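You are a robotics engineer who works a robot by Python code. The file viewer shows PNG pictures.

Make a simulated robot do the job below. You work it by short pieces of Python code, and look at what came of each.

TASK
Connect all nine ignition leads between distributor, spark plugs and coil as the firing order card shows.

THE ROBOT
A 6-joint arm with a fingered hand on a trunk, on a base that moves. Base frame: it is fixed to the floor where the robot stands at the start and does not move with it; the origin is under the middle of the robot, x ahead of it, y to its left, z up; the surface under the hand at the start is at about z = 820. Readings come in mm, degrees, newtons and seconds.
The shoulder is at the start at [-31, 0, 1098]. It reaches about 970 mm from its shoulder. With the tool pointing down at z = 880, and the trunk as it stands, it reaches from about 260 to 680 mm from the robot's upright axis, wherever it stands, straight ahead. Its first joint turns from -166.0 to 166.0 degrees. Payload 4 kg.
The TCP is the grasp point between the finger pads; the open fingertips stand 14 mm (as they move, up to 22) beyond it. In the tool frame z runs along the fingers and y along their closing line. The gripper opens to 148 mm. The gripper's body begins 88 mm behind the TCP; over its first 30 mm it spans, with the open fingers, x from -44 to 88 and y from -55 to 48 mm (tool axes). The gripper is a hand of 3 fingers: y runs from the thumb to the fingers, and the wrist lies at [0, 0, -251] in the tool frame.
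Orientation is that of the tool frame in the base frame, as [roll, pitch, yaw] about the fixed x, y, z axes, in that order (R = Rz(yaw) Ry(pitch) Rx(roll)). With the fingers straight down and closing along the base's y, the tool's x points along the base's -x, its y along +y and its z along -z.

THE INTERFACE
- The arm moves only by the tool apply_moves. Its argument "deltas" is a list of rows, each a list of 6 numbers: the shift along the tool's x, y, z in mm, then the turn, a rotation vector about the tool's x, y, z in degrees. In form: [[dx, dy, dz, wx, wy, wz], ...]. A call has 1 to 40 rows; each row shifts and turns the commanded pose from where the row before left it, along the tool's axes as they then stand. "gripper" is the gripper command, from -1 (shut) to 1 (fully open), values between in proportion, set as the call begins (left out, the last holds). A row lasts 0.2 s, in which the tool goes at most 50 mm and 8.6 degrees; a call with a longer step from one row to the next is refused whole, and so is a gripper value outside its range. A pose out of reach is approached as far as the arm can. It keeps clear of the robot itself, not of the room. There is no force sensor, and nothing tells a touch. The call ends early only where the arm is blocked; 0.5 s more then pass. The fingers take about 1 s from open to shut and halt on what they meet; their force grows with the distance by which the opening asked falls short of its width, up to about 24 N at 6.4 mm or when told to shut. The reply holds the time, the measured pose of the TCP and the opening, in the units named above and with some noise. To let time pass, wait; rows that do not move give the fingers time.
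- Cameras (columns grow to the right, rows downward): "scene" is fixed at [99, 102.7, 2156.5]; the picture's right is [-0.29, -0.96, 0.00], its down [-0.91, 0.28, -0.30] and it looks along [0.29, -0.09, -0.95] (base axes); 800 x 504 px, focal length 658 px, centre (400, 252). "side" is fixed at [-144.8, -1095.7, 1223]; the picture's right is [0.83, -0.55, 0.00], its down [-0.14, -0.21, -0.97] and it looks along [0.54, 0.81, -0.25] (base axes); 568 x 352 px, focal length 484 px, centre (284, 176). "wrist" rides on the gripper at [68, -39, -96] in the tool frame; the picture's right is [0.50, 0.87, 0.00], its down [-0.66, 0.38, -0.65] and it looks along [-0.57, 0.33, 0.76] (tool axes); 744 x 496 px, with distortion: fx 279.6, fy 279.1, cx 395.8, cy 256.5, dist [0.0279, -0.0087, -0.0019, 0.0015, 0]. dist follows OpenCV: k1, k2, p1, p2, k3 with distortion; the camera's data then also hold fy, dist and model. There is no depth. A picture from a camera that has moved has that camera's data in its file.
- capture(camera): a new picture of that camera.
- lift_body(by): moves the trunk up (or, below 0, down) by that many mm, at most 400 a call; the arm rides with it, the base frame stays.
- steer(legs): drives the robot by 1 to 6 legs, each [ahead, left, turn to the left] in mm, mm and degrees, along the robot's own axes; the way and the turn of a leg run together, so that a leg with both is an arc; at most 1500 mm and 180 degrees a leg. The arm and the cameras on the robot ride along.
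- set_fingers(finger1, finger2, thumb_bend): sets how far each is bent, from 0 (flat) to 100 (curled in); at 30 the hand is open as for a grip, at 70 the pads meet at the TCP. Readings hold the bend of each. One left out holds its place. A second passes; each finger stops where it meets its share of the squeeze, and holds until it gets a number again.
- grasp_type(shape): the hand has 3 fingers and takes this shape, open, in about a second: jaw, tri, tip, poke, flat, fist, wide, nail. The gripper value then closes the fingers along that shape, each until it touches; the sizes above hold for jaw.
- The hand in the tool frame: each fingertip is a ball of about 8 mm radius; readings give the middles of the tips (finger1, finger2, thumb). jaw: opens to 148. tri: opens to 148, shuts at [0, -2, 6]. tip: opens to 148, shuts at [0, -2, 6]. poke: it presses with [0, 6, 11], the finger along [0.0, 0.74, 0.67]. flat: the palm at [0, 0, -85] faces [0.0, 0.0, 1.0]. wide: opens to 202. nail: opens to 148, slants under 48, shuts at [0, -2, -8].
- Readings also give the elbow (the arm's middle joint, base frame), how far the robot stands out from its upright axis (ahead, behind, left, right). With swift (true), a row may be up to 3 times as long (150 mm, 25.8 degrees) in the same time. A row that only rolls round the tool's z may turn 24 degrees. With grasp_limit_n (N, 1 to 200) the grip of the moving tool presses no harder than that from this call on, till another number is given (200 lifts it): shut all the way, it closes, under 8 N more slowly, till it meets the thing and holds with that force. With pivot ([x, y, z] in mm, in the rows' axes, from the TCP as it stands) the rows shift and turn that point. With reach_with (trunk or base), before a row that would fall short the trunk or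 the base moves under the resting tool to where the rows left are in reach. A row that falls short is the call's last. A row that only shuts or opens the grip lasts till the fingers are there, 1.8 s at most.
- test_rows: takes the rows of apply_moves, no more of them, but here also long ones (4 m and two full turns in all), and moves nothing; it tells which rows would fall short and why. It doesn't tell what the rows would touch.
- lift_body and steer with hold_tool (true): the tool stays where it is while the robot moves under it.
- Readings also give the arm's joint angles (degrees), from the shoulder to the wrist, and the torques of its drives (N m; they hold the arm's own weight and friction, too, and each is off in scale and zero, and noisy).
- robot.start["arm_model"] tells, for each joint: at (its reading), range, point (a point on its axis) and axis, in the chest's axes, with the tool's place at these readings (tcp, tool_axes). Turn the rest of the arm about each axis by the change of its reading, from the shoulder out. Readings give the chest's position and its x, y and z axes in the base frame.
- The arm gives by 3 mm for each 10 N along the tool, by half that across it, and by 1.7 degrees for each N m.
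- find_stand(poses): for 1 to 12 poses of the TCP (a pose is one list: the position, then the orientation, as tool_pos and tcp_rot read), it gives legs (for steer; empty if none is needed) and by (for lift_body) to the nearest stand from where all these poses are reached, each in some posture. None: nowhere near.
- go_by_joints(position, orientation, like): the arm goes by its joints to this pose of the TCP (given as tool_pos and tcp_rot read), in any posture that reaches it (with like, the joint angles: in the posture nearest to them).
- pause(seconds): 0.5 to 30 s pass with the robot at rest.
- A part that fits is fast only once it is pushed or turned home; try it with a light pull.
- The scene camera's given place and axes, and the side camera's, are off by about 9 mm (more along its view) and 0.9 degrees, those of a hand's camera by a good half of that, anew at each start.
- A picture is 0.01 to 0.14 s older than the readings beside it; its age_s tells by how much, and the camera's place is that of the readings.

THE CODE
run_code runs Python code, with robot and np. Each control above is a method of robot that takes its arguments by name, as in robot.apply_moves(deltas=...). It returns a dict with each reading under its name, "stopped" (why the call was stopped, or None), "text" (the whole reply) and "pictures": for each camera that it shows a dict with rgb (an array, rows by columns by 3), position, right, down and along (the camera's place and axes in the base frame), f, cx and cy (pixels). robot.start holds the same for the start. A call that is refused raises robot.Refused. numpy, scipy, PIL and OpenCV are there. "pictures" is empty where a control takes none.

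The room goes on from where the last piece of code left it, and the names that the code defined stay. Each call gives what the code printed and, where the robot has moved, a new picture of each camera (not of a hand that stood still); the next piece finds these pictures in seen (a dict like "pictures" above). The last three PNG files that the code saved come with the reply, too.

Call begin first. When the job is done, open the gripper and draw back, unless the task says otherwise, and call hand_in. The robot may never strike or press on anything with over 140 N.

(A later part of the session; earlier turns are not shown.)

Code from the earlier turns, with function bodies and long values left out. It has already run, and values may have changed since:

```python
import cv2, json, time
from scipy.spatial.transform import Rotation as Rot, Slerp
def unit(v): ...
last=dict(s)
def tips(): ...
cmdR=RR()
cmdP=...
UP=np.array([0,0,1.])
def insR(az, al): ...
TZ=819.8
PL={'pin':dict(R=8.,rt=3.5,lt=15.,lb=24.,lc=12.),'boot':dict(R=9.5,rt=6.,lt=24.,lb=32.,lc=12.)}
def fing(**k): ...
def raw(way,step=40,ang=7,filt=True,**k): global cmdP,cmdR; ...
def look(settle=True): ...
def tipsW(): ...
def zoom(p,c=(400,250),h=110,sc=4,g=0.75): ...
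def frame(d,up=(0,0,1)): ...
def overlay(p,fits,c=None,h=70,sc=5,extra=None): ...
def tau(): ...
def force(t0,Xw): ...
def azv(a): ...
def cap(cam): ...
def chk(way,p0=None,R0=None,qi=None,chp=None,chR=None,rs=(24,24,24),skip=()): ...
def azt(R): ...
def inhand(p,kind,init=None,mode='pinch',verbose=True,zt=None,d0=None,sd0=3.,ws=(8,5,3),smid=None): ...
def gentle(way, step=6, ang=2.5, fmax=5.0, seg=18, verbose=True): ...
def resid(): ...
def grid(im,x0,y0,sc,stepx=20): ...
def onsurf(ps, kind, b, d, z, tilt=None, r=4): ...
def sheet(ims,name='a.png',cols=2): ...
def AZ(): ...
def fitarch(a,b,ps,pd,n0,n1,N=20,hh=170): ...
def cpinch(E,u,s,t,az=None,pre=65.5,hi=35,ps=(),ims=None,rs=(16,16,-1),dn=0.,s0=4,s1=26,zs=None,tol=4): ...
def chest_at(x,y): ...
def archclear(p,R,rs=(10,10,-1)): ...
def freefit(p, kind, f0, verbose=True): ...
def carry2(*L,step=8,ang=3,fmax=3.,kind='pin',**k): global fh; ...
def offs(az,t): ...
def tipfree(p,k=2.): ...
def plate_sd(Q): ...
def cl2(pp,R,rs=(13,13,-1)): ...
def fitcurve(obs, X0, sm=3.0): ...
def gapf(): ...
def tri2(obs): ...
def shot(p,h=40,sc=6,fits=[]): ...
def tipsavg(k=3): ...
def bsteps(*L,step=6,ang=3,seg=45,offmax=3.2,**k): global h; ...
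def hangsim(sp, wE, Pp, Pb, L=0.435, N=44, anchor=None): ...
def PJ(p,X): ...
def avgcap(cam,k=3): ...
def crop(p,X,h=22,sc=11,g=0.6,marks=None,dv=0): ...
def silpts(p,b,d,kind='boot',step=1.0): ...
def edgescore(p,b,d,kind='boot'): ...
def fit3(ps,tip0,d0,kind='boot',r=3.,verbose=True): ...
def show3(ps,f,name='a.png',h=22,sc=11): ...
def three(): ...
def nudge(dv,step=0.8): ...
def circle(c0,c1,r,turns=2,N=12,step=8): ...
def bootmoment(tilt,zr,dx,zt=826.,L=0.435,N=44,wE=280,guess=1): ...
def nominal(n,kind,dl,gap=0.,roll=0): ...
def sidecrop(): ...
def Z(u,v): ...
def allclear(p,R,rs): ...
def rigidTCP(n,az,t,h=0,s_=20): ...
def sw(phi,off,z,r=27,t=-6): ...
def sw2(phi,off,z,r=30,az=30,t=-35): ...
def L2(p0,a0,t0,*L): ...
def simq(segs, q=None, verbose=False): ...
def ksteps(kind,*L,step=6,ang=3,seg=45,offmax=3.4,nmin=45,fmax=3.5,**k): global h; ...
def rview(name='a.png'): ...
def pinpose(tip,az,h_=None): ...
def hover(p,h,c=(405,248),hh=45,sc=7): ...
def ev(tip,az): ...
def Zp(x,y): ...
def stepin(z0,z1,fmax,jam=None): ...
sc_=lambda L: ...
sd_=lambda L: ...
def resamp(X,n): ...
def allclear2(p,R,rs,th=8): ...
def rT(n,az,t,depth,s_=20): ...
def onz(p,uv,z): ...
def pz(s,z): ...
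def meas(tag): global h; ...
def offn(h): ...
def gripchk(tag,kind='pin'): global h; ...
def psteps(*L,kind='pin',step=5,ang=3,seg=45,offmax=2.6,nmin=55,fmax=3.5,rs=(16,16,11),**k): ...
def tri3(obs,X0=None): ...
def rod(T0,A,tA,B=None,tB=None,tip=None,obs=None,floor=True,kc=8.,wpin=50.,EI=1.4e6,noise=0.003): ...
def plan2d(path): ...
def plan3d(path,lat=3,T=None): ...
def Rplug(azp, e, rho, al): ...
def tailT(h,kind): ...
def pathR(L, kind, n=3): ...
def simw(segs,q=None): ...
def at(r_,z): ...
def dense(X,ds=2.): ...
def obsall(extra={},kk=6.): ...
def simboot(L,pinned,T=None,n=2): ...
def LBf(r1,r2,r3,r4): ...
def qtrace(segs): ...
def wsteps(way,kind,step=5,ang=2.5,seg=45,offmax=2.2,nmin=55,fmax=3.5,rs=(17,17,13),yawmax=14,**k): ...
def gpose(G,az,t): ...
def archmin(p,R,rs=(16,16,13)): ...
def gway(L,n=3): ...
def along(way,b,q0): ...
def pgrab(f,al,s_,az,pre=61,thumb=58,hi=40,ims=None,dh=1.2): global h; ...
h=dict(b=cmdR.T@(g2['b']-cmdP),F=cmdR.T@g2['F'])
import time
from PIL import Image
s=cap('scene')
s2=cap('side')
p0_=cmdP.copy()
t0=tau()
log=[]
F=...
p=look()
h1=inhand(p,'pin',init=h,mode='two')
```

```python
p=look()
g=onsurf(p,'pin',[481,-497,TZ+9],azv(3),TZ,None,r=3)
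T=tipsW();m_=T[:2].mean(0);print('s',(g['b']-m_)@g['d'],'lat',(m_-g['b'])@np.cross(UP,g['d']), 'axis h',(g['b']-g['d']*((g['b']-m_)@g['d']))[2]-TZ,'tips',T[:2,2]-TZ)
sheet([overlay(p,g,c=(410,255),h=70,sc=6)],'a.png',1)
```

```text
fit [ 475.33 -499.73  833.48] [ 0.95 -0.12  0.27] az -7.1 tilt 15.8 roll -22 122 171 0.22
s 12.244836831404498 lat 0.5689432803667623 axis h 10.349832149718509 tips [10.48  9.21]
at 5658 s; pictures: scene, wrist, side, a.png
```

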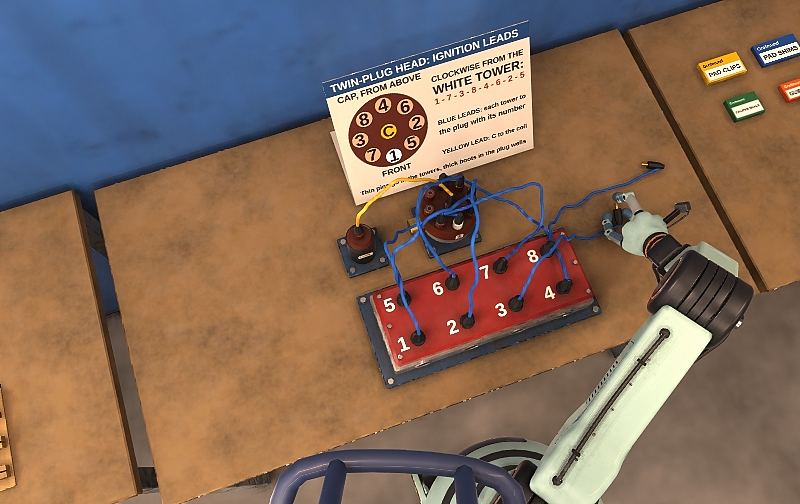

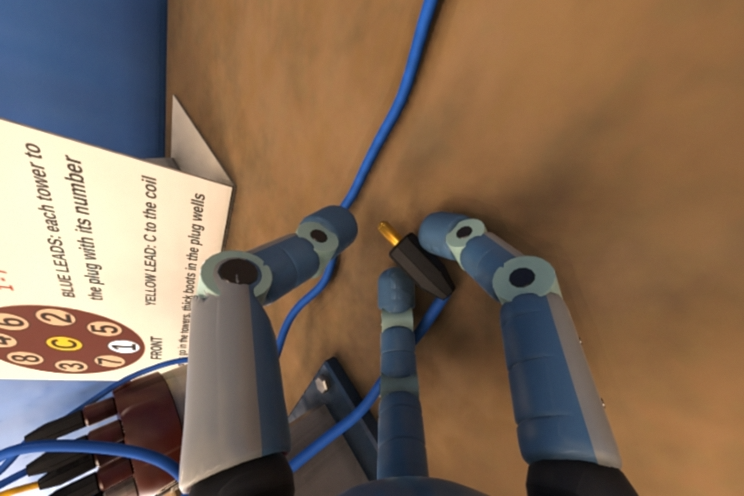

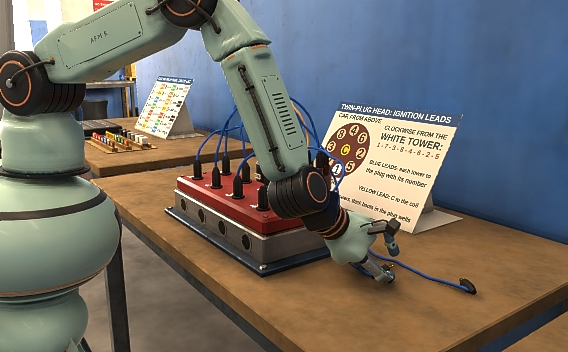

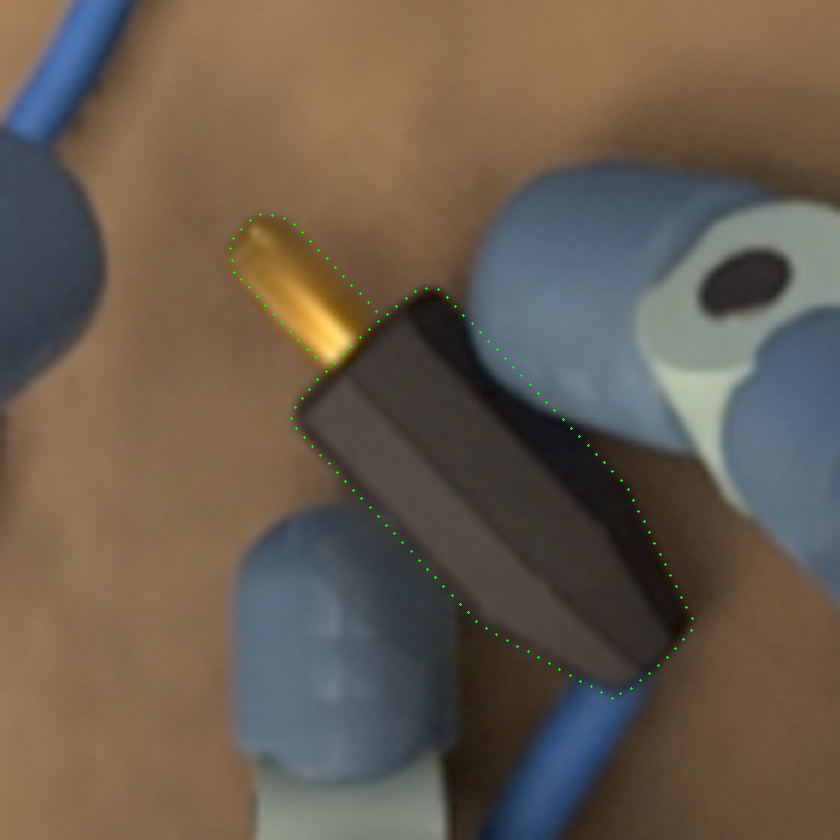

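```python
raw([(cmdP+[-3,0.5,0],None)],1,1,filt=False)
p=look();g=onsurf(p,'pin',g['b'],g['d'],TZ,None,r=3)
T=tipsW();m_=T[:2].mean(0);print('s',(g['b']-m_)@g['d'],'lat',(m_-g['b'])@np.cross(UP,g['d']), 'axis h',(g['b']-g['d']*((g['b']-m_)@g['d']))[2]-TZ,'tips',T[:2,2]-TZ,gapf())
t0=tau()
fing(finger1=70,finger2=70);print(force(t0,m_))
h=dict(b=cmdR.T@(g['b']+g['d']*4-cmdP),F=cmdR.T@g['F']);p=gripchk('closed');print(tipsW()[:2,2]-TZ)
sheet([overlay(h['q'],h,c=(410,255),h=70,sc=6)],'a.png',1)
```

```text
fit [ 470.93 -501.1   832.83] [ 0.95 -0.22  0.24] az -13.0 tilt 13.9 roll -19 123 173 0.22
s 14.534901005326088 lat -0.2818546865878367 axis h 9.537140917041256 tips [10.58  9.91] 37.60345728786118
bend [64.0, 65.0, 57.0] tips [[13.8, 6.1, 9.8], [-13.6, 4.9, 8.9], [-0.3, -31.5, 6.3]]
[-0.23  0.05 -0.21]
closed [ 460. -498.  842.] az -1 t -48 al 49.8 yaw 0.7 s 12.0 offn 2.1 n 50 gap 27.4 th -31.5
[11.52 12.84]
at 5663 s; pictures: scene, wrist, side, a.png
```

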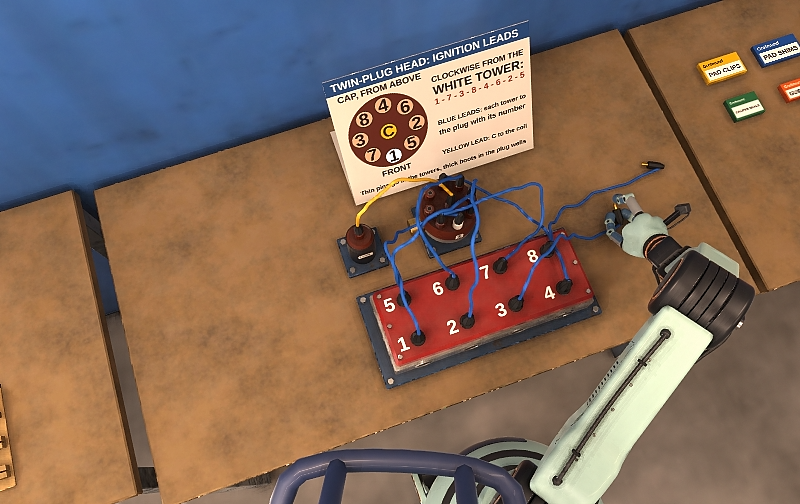

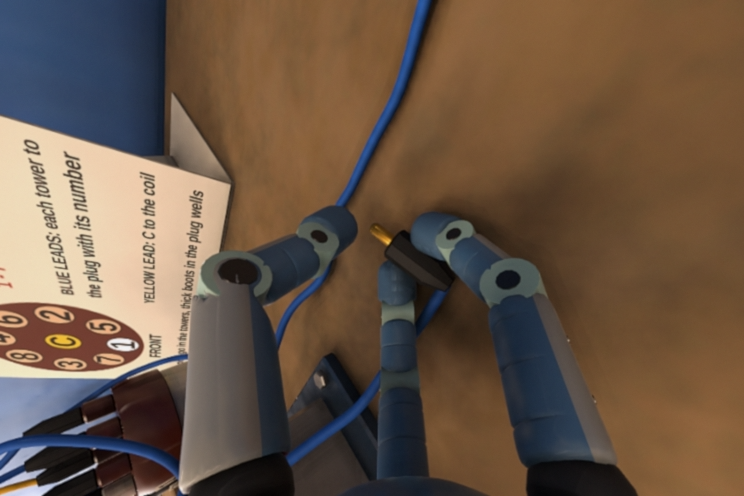

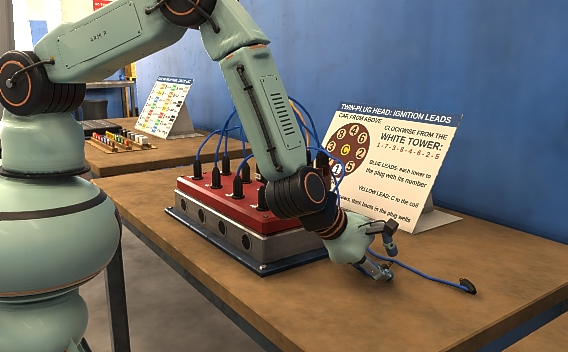

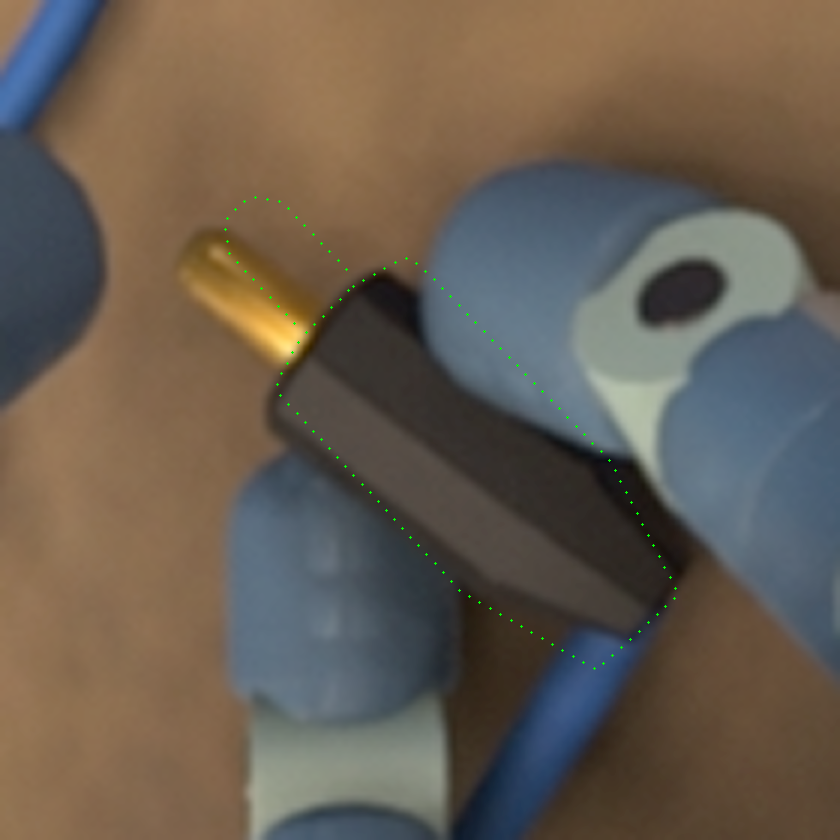

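```python
p=look(False)
def refit(p,kind='pin',als=(35,50,62),yaws=(-16,-8,0,8),ss=(13,17,21)):
    T=p['tips'];mid=(T[0]+T[1])/2;best=None
    for al in als:
        for yw in yaws:
            dd=np.array([np.sin(np.radians(yw)),-np.sin(np.radians(al))*np.cos(np.radians(yw)),np.cos(np.radians(al))*np.cos(np.radians(yw))])
            for s_ in ss:
                try: f=inhand(p,kind,init=dict(b=mid+dd*s_,F=frame(dd,(0,-1,0))),mode='two',verbose=False)
                except Exception as e: continue
                sc=f['n']-30*f['rms']
                if best is None or sc>best[0]: best=(sc,f)
    return best[1]
tt=time.time();h=refit(p,als=(48,62),yaws=(-14,-4),ss=(14,19));print(time.time()-tt)
print('al %.1f yaw %.1f s %.1f offn %.1f n %d'%(h['al'],h['yaw'],h['s'],offn(h),h['n']),h['off'],gapf())
print(cmdP+cmdR@h['b']-[0,0,TZ],cmdR@h['d'])
sheet([overlay(h['q'],h,c=(410,255),h=70,sc=6)],'a.png',1)
```

```text
20.372814178466797
al 60.8 yaw -3.7 s 12.0 offn 0.8 n 113 [-0.04 -0.37 -0.67] 27.44102767754881
[ 474.99 -497.68   15.32] [0.95 0.05 0.32]
at 5663 s; pictures: a.png
```

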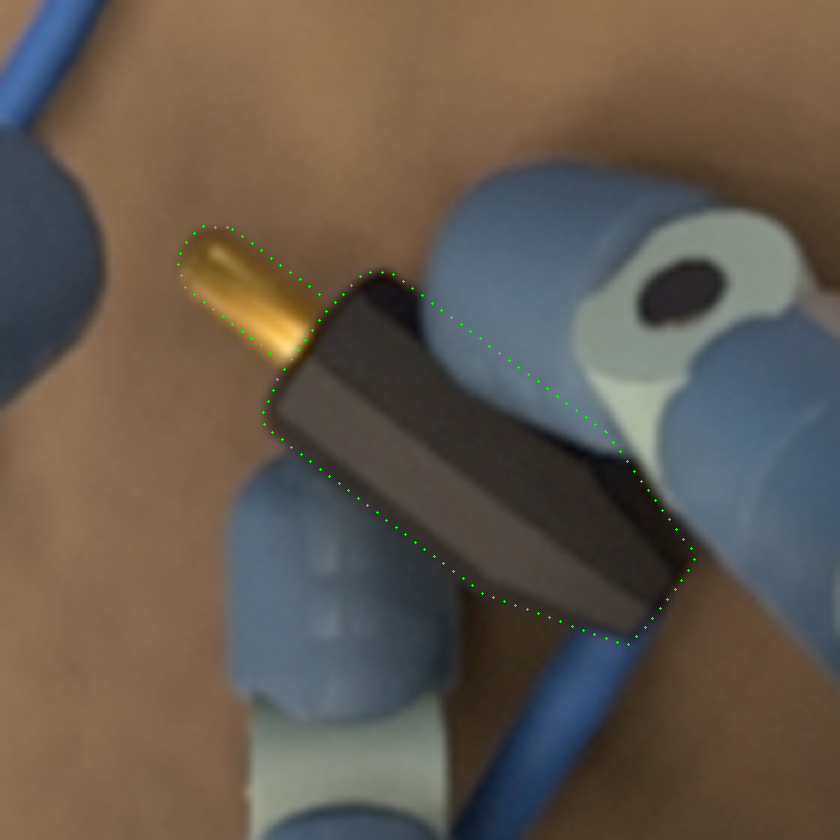

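```python
def Gnow(): return tipsW()[:2].mean(0)
def pivot_to(az,t,dG=(0,0,0),n=4,step=2,ang=2):
    Gt=tips()[:2].mean(0);G0=cmdP+cmdR@Gt;R0=cmdR.copy();R1=insR(az,t);w=Rot.from_matrix(R1@R0.T).as_rotvec();way=[]
    for i in range(1,n+1):
        R=Rot.from_rotvec(w*i/n).as_matrix()@R0;way.append((G0+np.array(dG)*i/n-R@Gt,R))
    return way
way=pivot_to(-1,-33,(0,0,1.0));print(chk(way,rs=(16,16,31)))
t0=tau()
for w in way: raw([w],2,2,filt=False);print(resid(),end=' ')
p=gripchk('pivoted');print(cmdP+cmdR@h['b']-[0,0,TZ],cmdR@h['d'],tipsW()[:,2]-TZ)
sheet([overlay(h['q'],h,c=(410,255),h=70,sc=6)],'a.png',1)
```

```text
{'q': [51.0, 56.0, 0.0, 89.0, 74.0, 29.0, 64.0], 'margin': 53.3, 'err': 0.0, 'jump': 10.3, 'clear': [(5.0, 'table', 'finger'), (69.3, 'head', 'finger'), (139.0, 'plug w4', 'wrist')]}
0.7263181234118732 0.6263688963351356 0.4931705326193198 0.5871209868739219 pivoted [ 463. -498.  844.] az -1 t -33 al 66.4 yaw -2.3 s 11.9 offn 0.7 n 103 gap 27.4 th -31.5
[ 475.35 -497.57   13.84] [0.99 0.02 0.16] [12.48 13.89 35.89]
at 5666 s; pictures: scene, wrist, side, a.png
```

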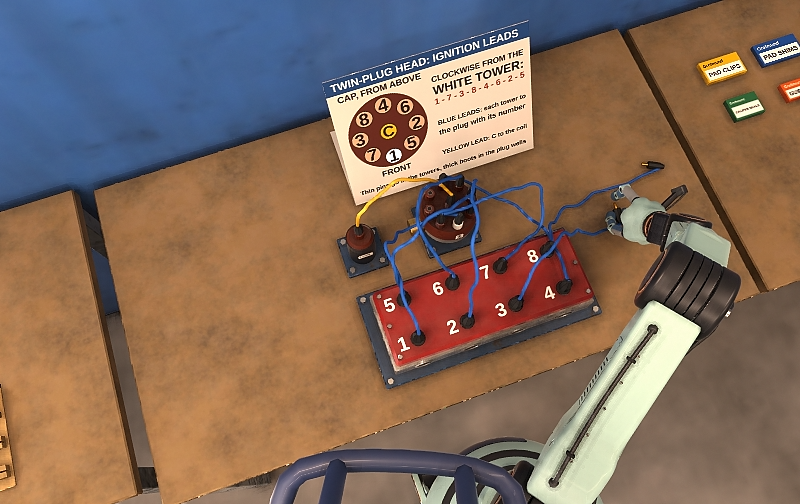

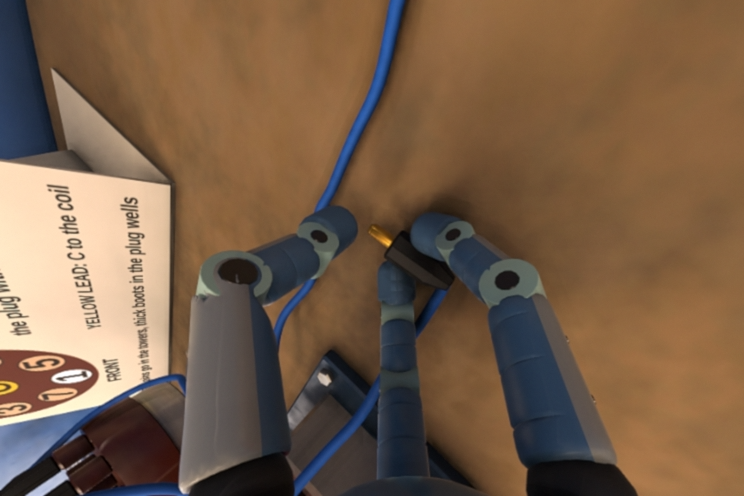

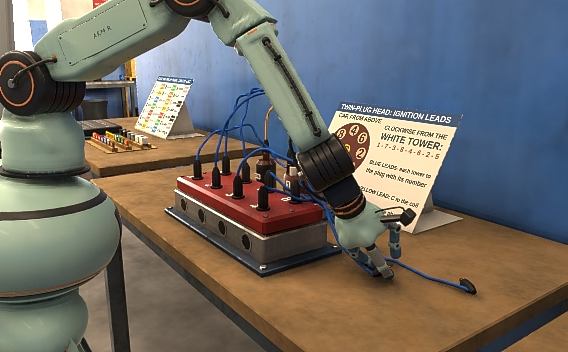

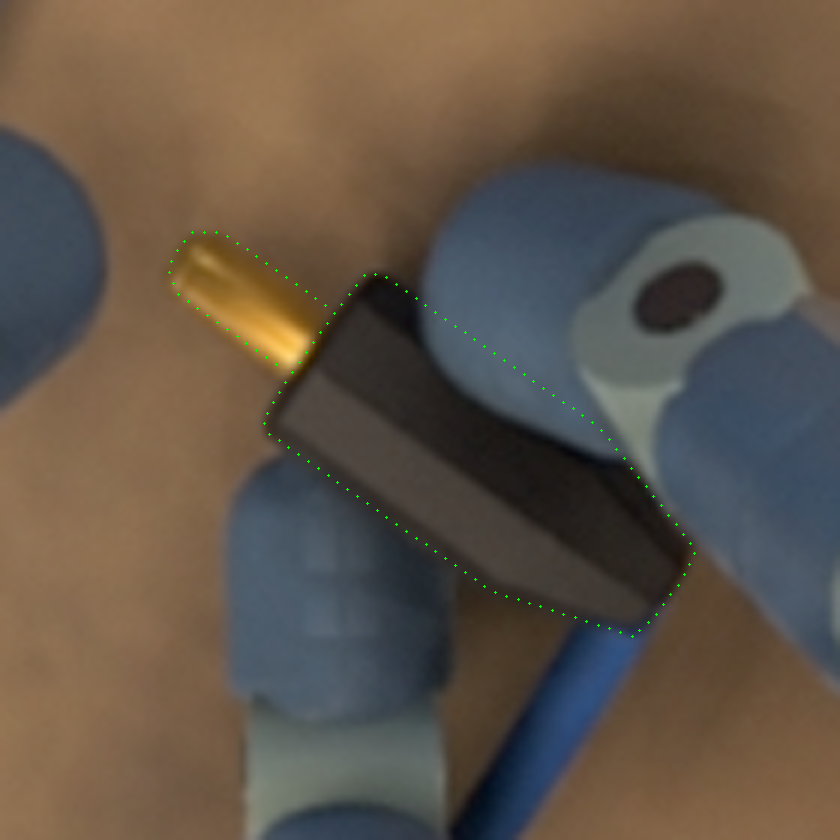

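```python
def lower(dmax,fz=1.2,dz=0.7):
    p0_=cmdP.copy();t0=tau();log=[]
    for z in np.arange(dz,dmax+.01,dz):
        raw([(p0_-[0,0,z],None)],2,1,filt=False);F=force(t0,Gnow());log.append('%.1f:%.1f'%(z,F[2]))
        if F[2]>fz: break
    print(' '.join(log),'tips h',(tipsW()[:2,2]-TZ).round(1));return F
def where(g,tilt=None,r=3):
    p=look();g=onsurf(p,'pin',g['b'],g['d'],TZ,tilt,r=r)
    T=tipsW();m_=T[:2].mean(0);print('s %.1f'%((g['b']-m_)@g['d']),'lat %.1f'%((m_-g['b'])@unit(np.cross(UP,g['d']))), 'axis h %.1f'%((g['b']-g['d']*((g['b']-m_)@g['d']))[2]-TZ),'tips',T[:2,2]-TZ,'gap %.1f'%gapf(),'hand az %.1f'%AZ())
    return p,g
lower(3.5)
fing(finger1=62.7,finger2=62.7);robot.pause(seconds=0.5)
p,g=where(dict(b=np.array([474,-497.5,TZ+9]),d=azv(-2)))
sheet([overlay(p,g,c=(410,255),h=70,sc=6)],'a.png',1)
```

```text
0.7:0.3 1.4:-0.1 2.1:-0.3 2.8:-0.5 3.5:1.3 tips h [ 9.4 11.3]
bend [64.0, 64.0, 57.0] tips [[14.2, 5.8, 10.0], [-15.8, 6.2, 10.0], [-0.3, -31.5, 6.3]]
fit [ 468.58 -497.83  833.2 ] [ 0.96 -0.04  0.26] az -2.5 tilt 15.2 roll 21 104 175 0.21
s 5.8 lat -0.9 axis h 11.9 tips [9.27 9.26] gap 30.8 hand az -1.0
at 5675 s; pictures: scene, wrist, side, a.png
```

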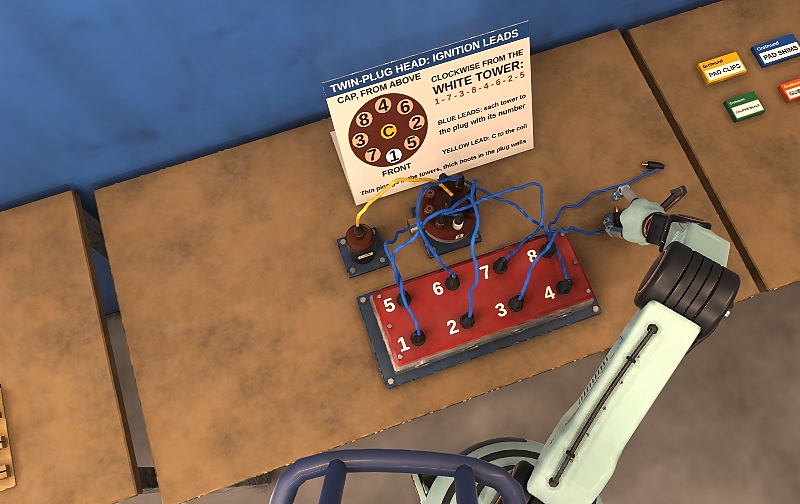

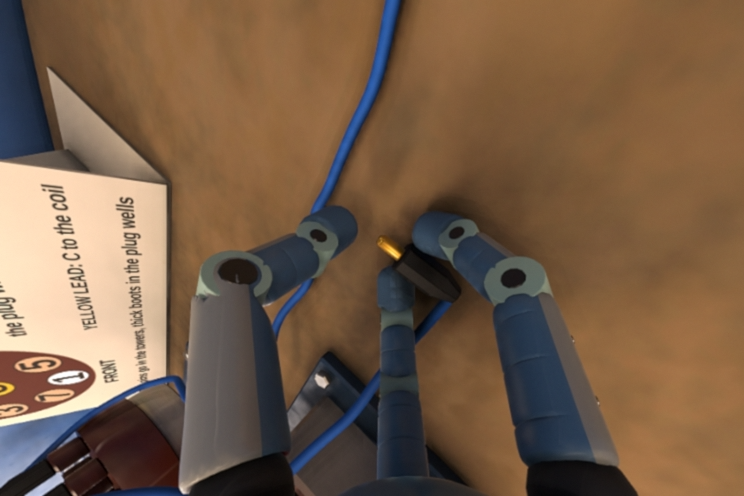

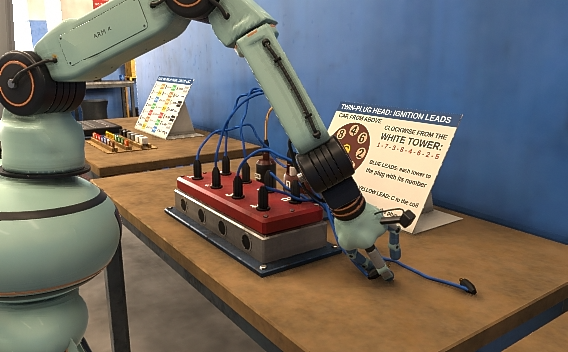

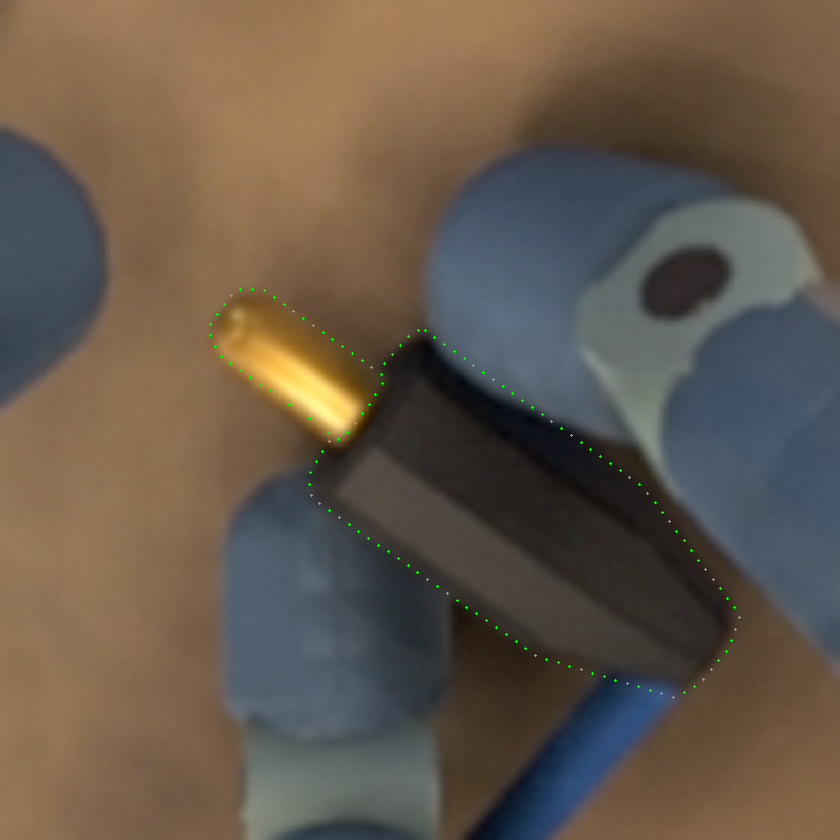

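```python
raw([(cmdP+[0,0,1.2],None)],2,1,filt=False)
fing(finger1=61.5,finger2=61.5)
p,g=where(g)
T=tipsW();m_=T[:2].mean(0);dh=unit(g['d']*[1,1,0]);tg=g['b']-g['d']*18.5;dv=(tg-m_)*[1,1,0];print(dv)
raw([(cmdP+dv*0.5,None)],2,1,filt=False);p,g=where(g)
im1=overlay(p,g,c=(410,255),h=70,sc=5)
T=tipsW();m_=T[:2].mean(0);tg=g['b']-g['d']*18.5;dv=(tg-m_)*[1,1,0];print(dv)
raw([(cmdP+dv,None)],2,1,filt=False);p,g=where(g)
sheet([im1,overlay(p,g,c=(410,255),h=70,sc=5)],'a.png',2)
```

```text
bend [63.0, 62.0, 57.0] tips [[18.7, 5.3, 10.3], [-20.5, 10.8, 6.8], [-0.3, -31.5, 6.3]]
fit [ 463.63 -489.93  827.01] [ 1.    0.07 -0.02] az 4.1 tilt -1.0 roll -5 48 164 0.22
s 9.9 lat -8.0 axis h 7.4 tips [7.84 9.32] gap 43.9 hand az -1.0
[-9.15  7.33 -0.  ]
fit [ 454.9  -485.48  816.73] [ 0.89  0.08 -0.44] az 5.3 tilt -26.3 roll -0 96 147 0.30
s 9.4 lat -8.1 axis h 1.1 tips [10.49  9.32] gap 41.7 hand az -1.0
[-13.15   6.94  -0.  ]
fit [ 442.27 -486.47  827.88] [ 0.98 -0.2   0.02] az -11.3 tilt 1.1 roll -16 40 169 0.13
s 4.0 lat -1.5 axis h 8.0 tips [ 9.73 10.97] gap 40.0 hand az -1.0
at 5682 s; pictures: scene, wrist, side, a.png
```

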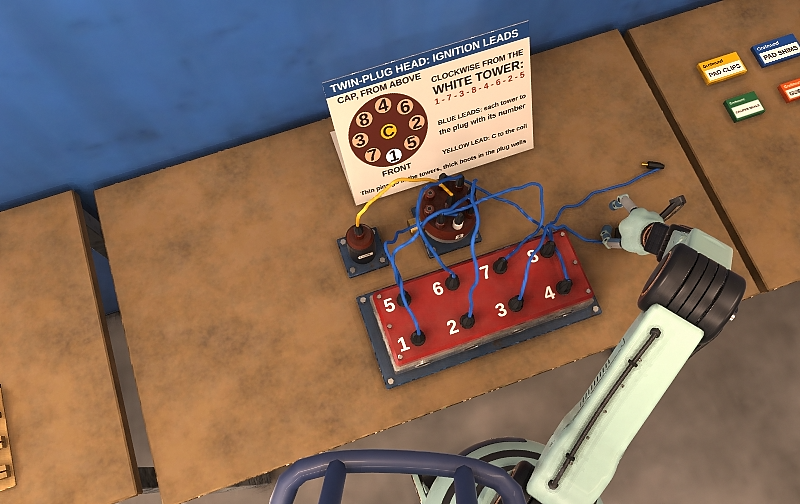

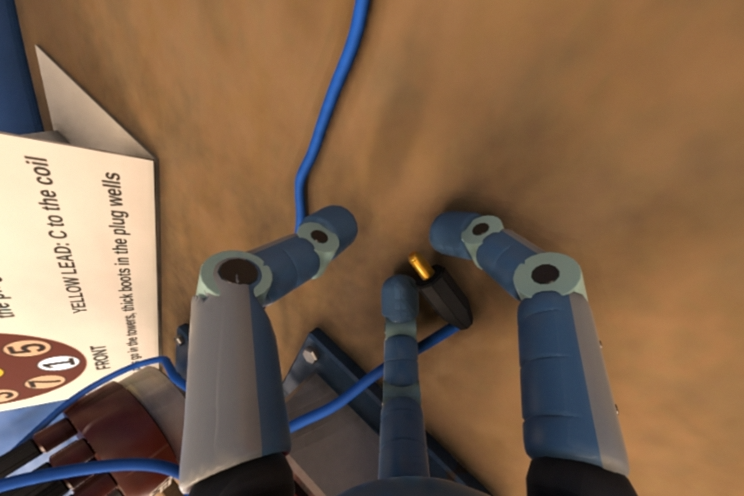

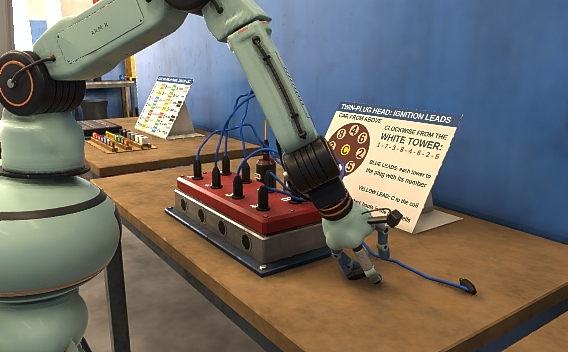

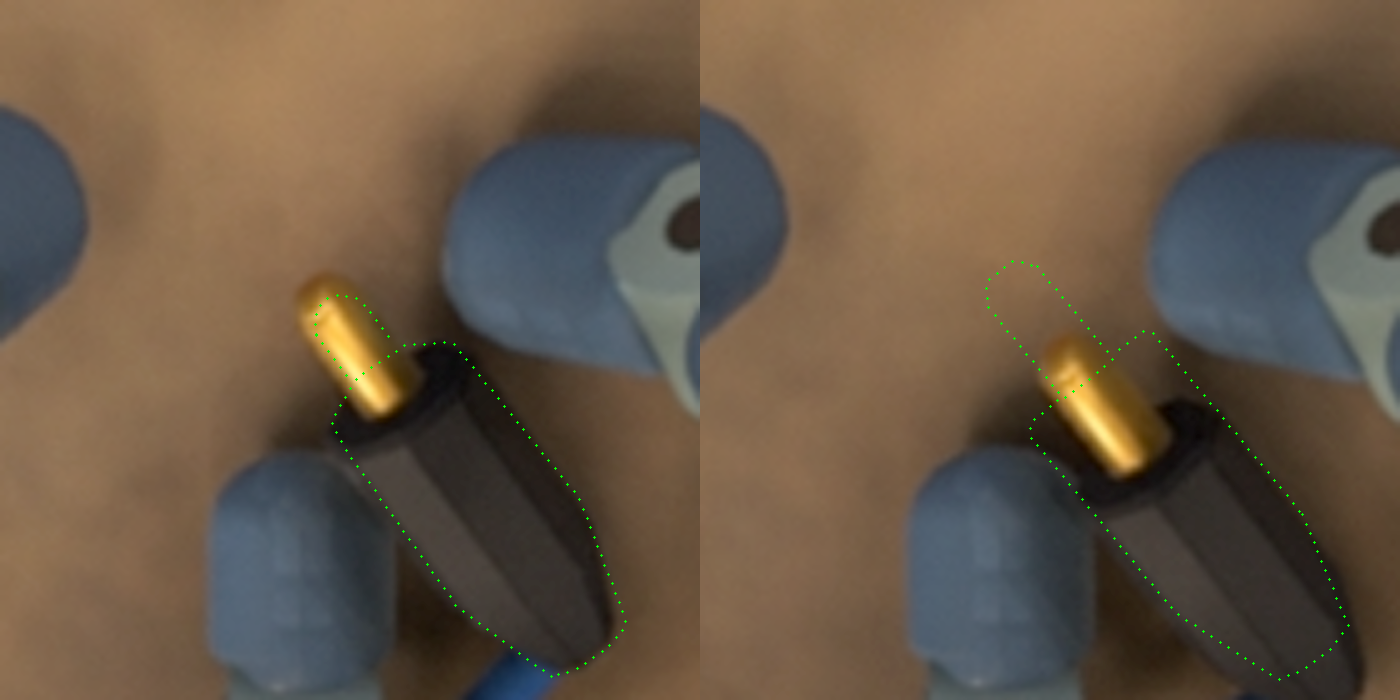

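```python
print(gentle([(cmdP+[6,-3,8],None),(cmdP+[8,-4,40],None)],step=4,seg=20,fmax=3.5))
p=look();Image.fromarray(zoom(p,(430,290),130,4)).save('a.png');a,b=rview('b.png');print(cmdP)
```

```text
felt [0.1, 0.6, 0.8]
True
[ 453.67 -491.02  881.2 ]
at 5687 s; pictures: scene, wrist, side, a.png, b.png
```

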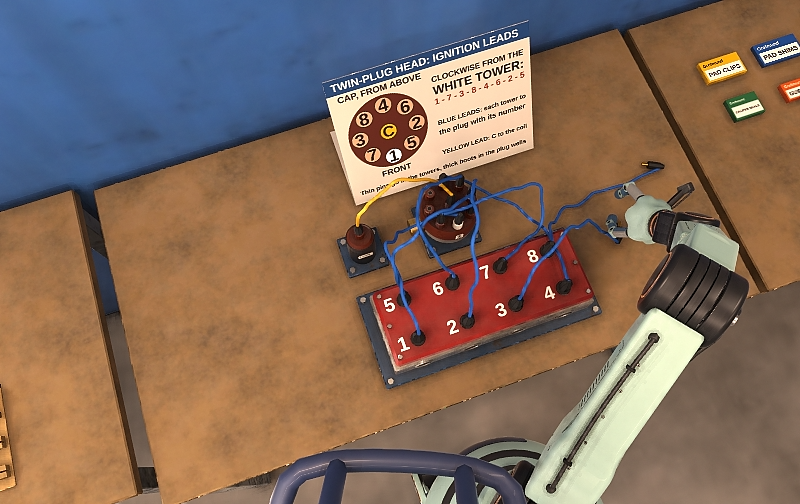

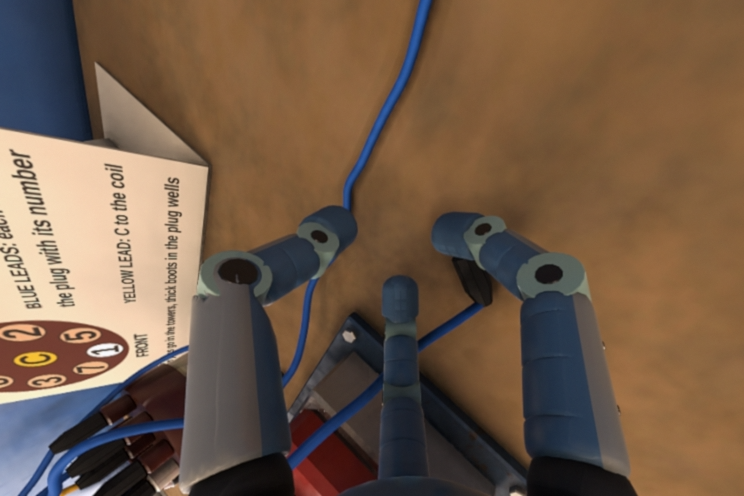

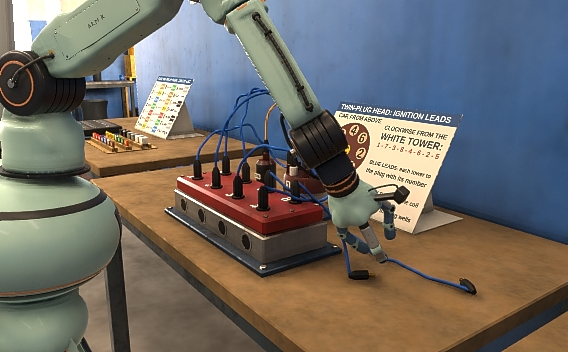

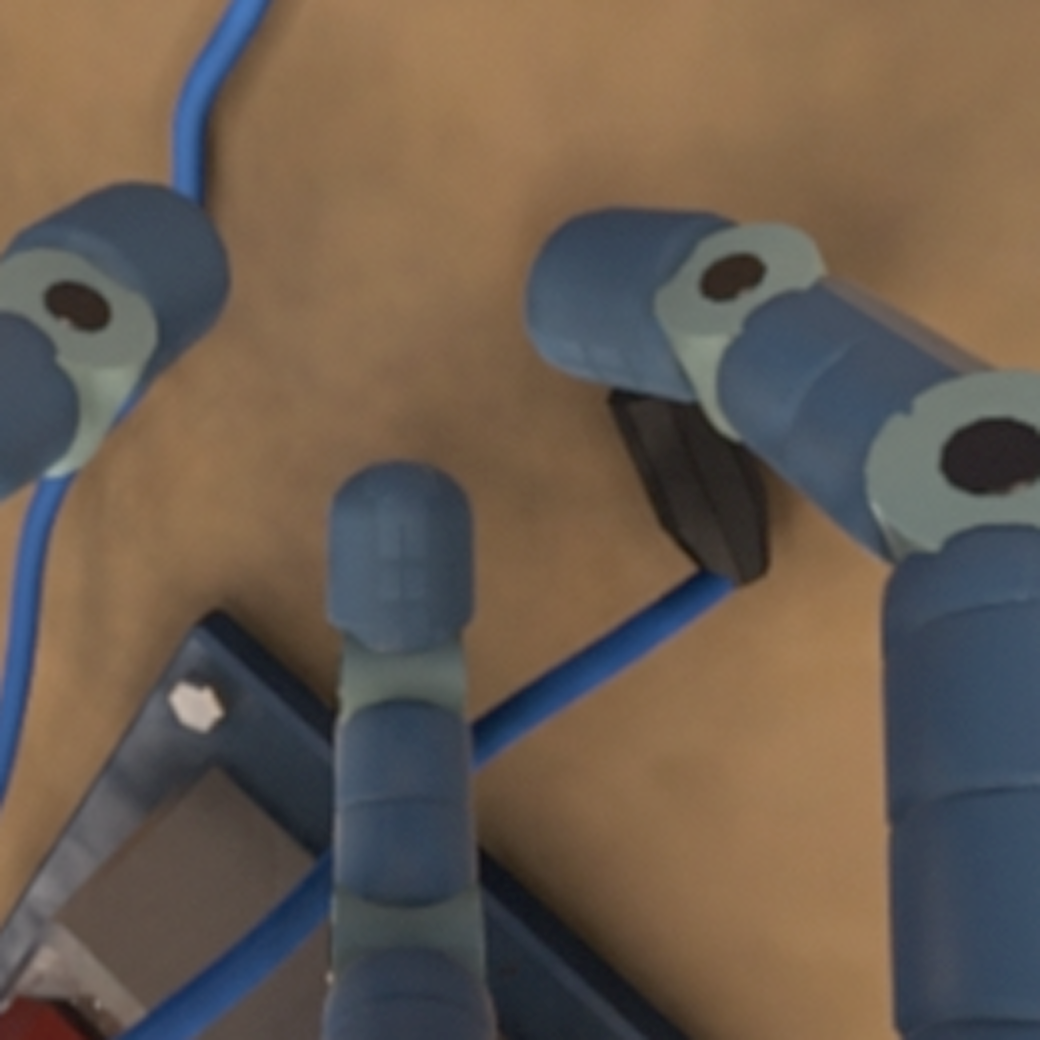

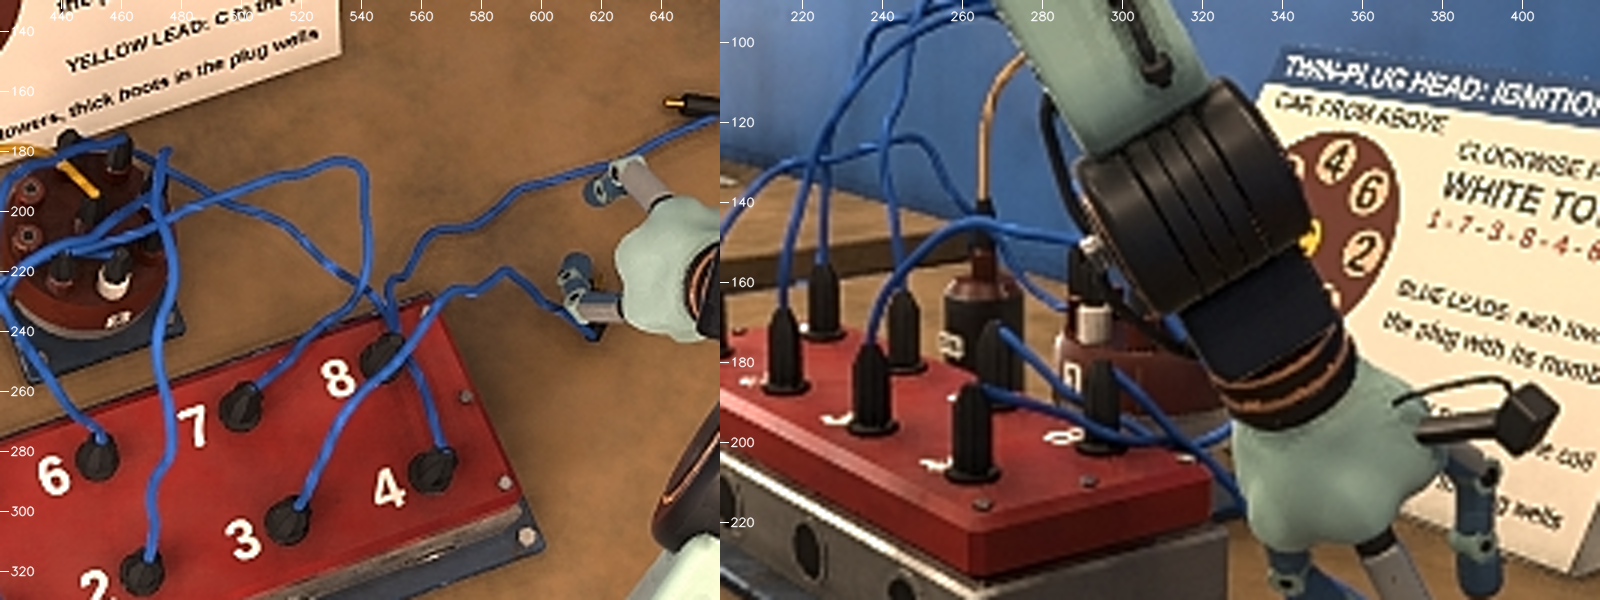

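```python
pA=p
print(gentle([(cmdP+[0,-25,10],None)],step=6,seg=30,fmax=3.5))
pB=look()
print(gentle([(cmdP+[25,-15,15],None)],step=6,seg=30,fmax=3.5))
pC=look()
sheet([grid(zoom(q_,(430,300),130,3),300,170,3) for q_ in (pB,pC)],'a.png',2)
```

```text
felt [0.3]
True
felt [0.5, 0.3]
True
at 5691 s; pictures: scene, wrist, side, a.png
```

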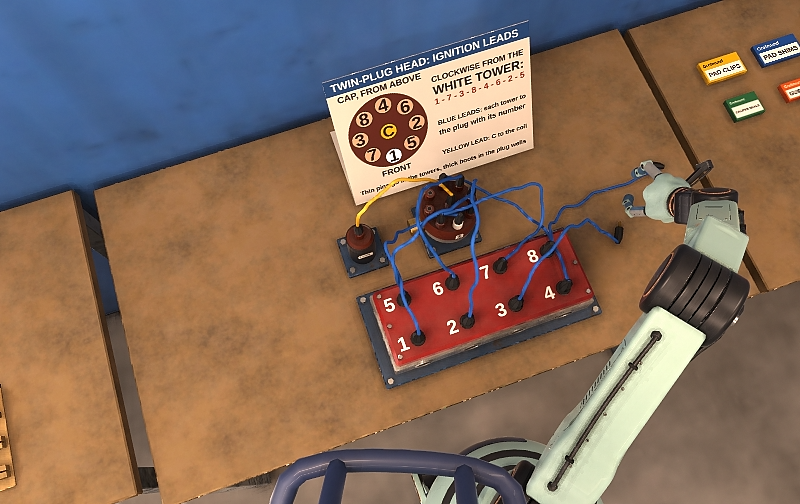

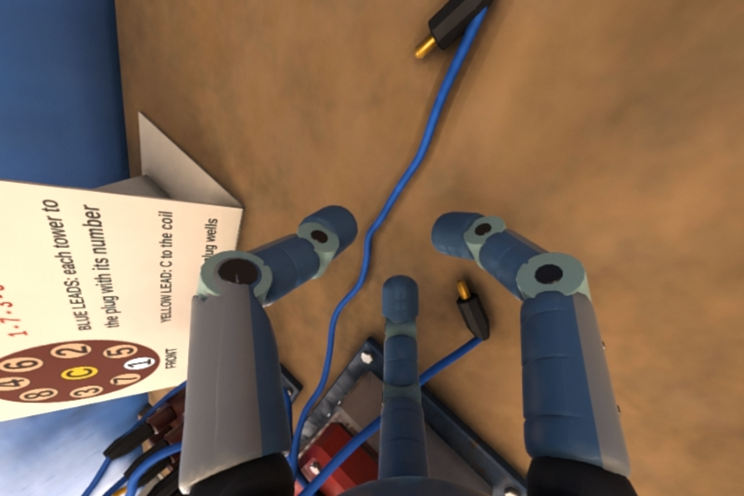

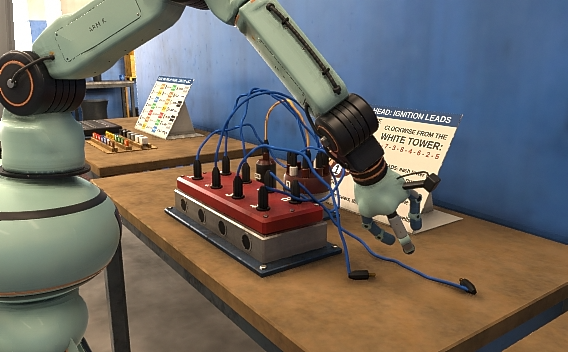

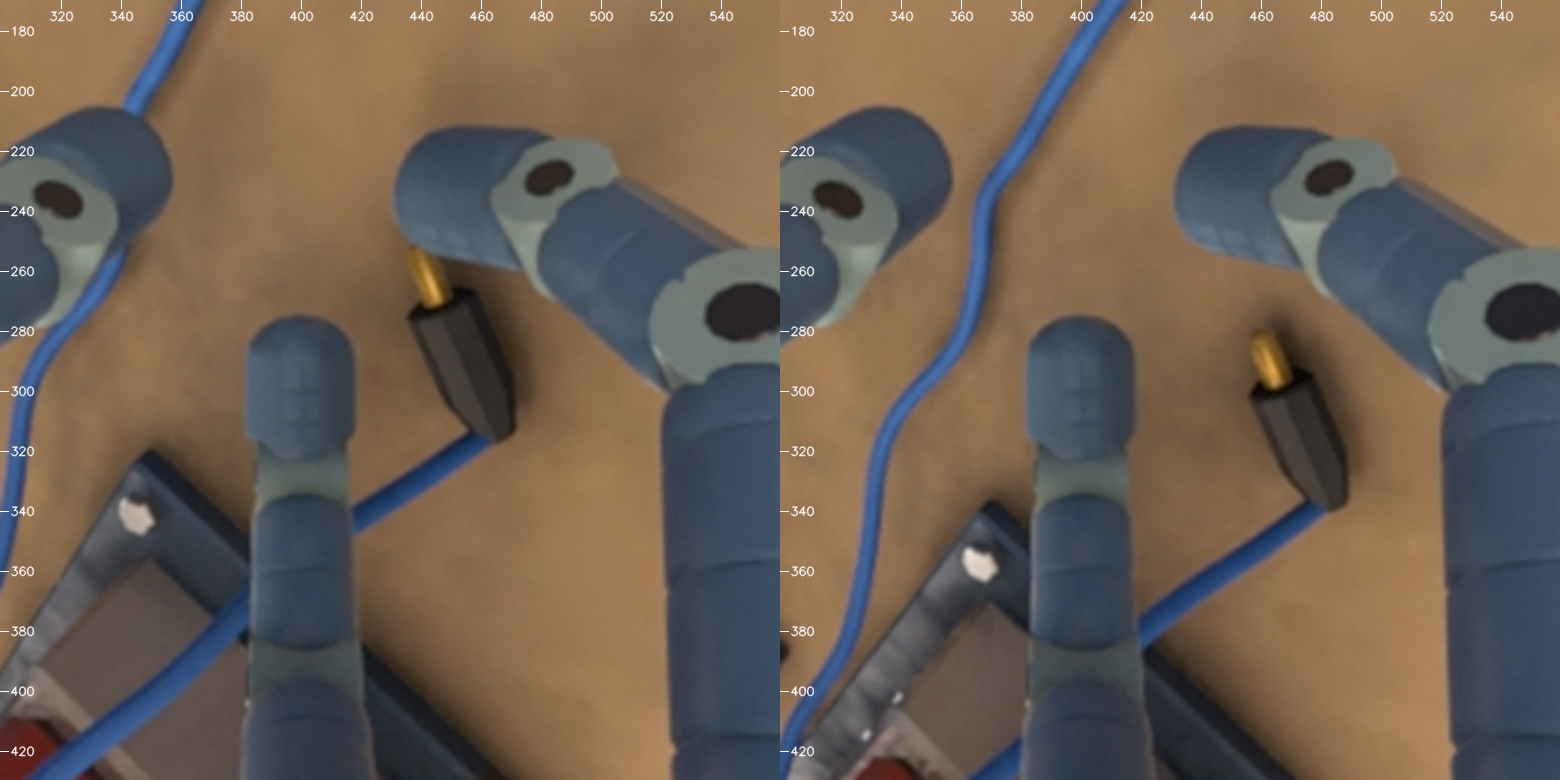

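```python
tipX,e1=tri3([(pB,(439,253)),(pC,(460,281))],[450,-500,828]);tailX,e2=tri3([(pB,(466,314)),(pC,(484,337))],[420,-480,828]);print(tipX,e1,tailX,e2)
d_=unit(tipX-tailX)
g=onsurf([pB,pC],'pin',tipX-d_*14.3,d_,TZ,None,r=3)
sc_=cap('scene');sd_=cap('side')
tail=g['b']-g['d']*36;print('tail',tail)
X0=np.array([tail,[425,-455,850],[435,-430,880],[440,-400,905],[440,-370,935],[430,-340,960],[410,-310,985],[385,-280,1000],[360,-245,1005],[335,-215,995],[324,-197,969]],float)
im=grid(cv2.resize(sd_['rgb'][150:300,220:400],None,fx=6,fy=6,interpolation=cv2.INTER_CUBIC),220,150,6)
im2=grid(cv2.resize(sc_['rgb'][190:320,490:650],None,fx=6,fy=6,interpolation=cv2.INTER_CUBIC),490,190,6)
Image.fromarray(im).save('a.png');Image.fromarray(im2).save('b.png')
sheet([overlay(pB,g,h=50,sc=6),overlay(pC,g,h=50,sc=6)],'c.png')
```

```text
[ 446.8 -498.2  827.2] [ 0.3 -0.2 -0.3  0.2] [ 404.3 -476.1  829.1] [ 0. -0. -0.  0.]
fit [ 435.4  -491.7   827.39] [ 0.87 -0.49  0.01] az -29.2 tilt 0.4 roll -4 216 241 0.22
tail [ 403.97 -474.15  827.12]
at 5691 s; pictures: a.png, b.png, c.png
```

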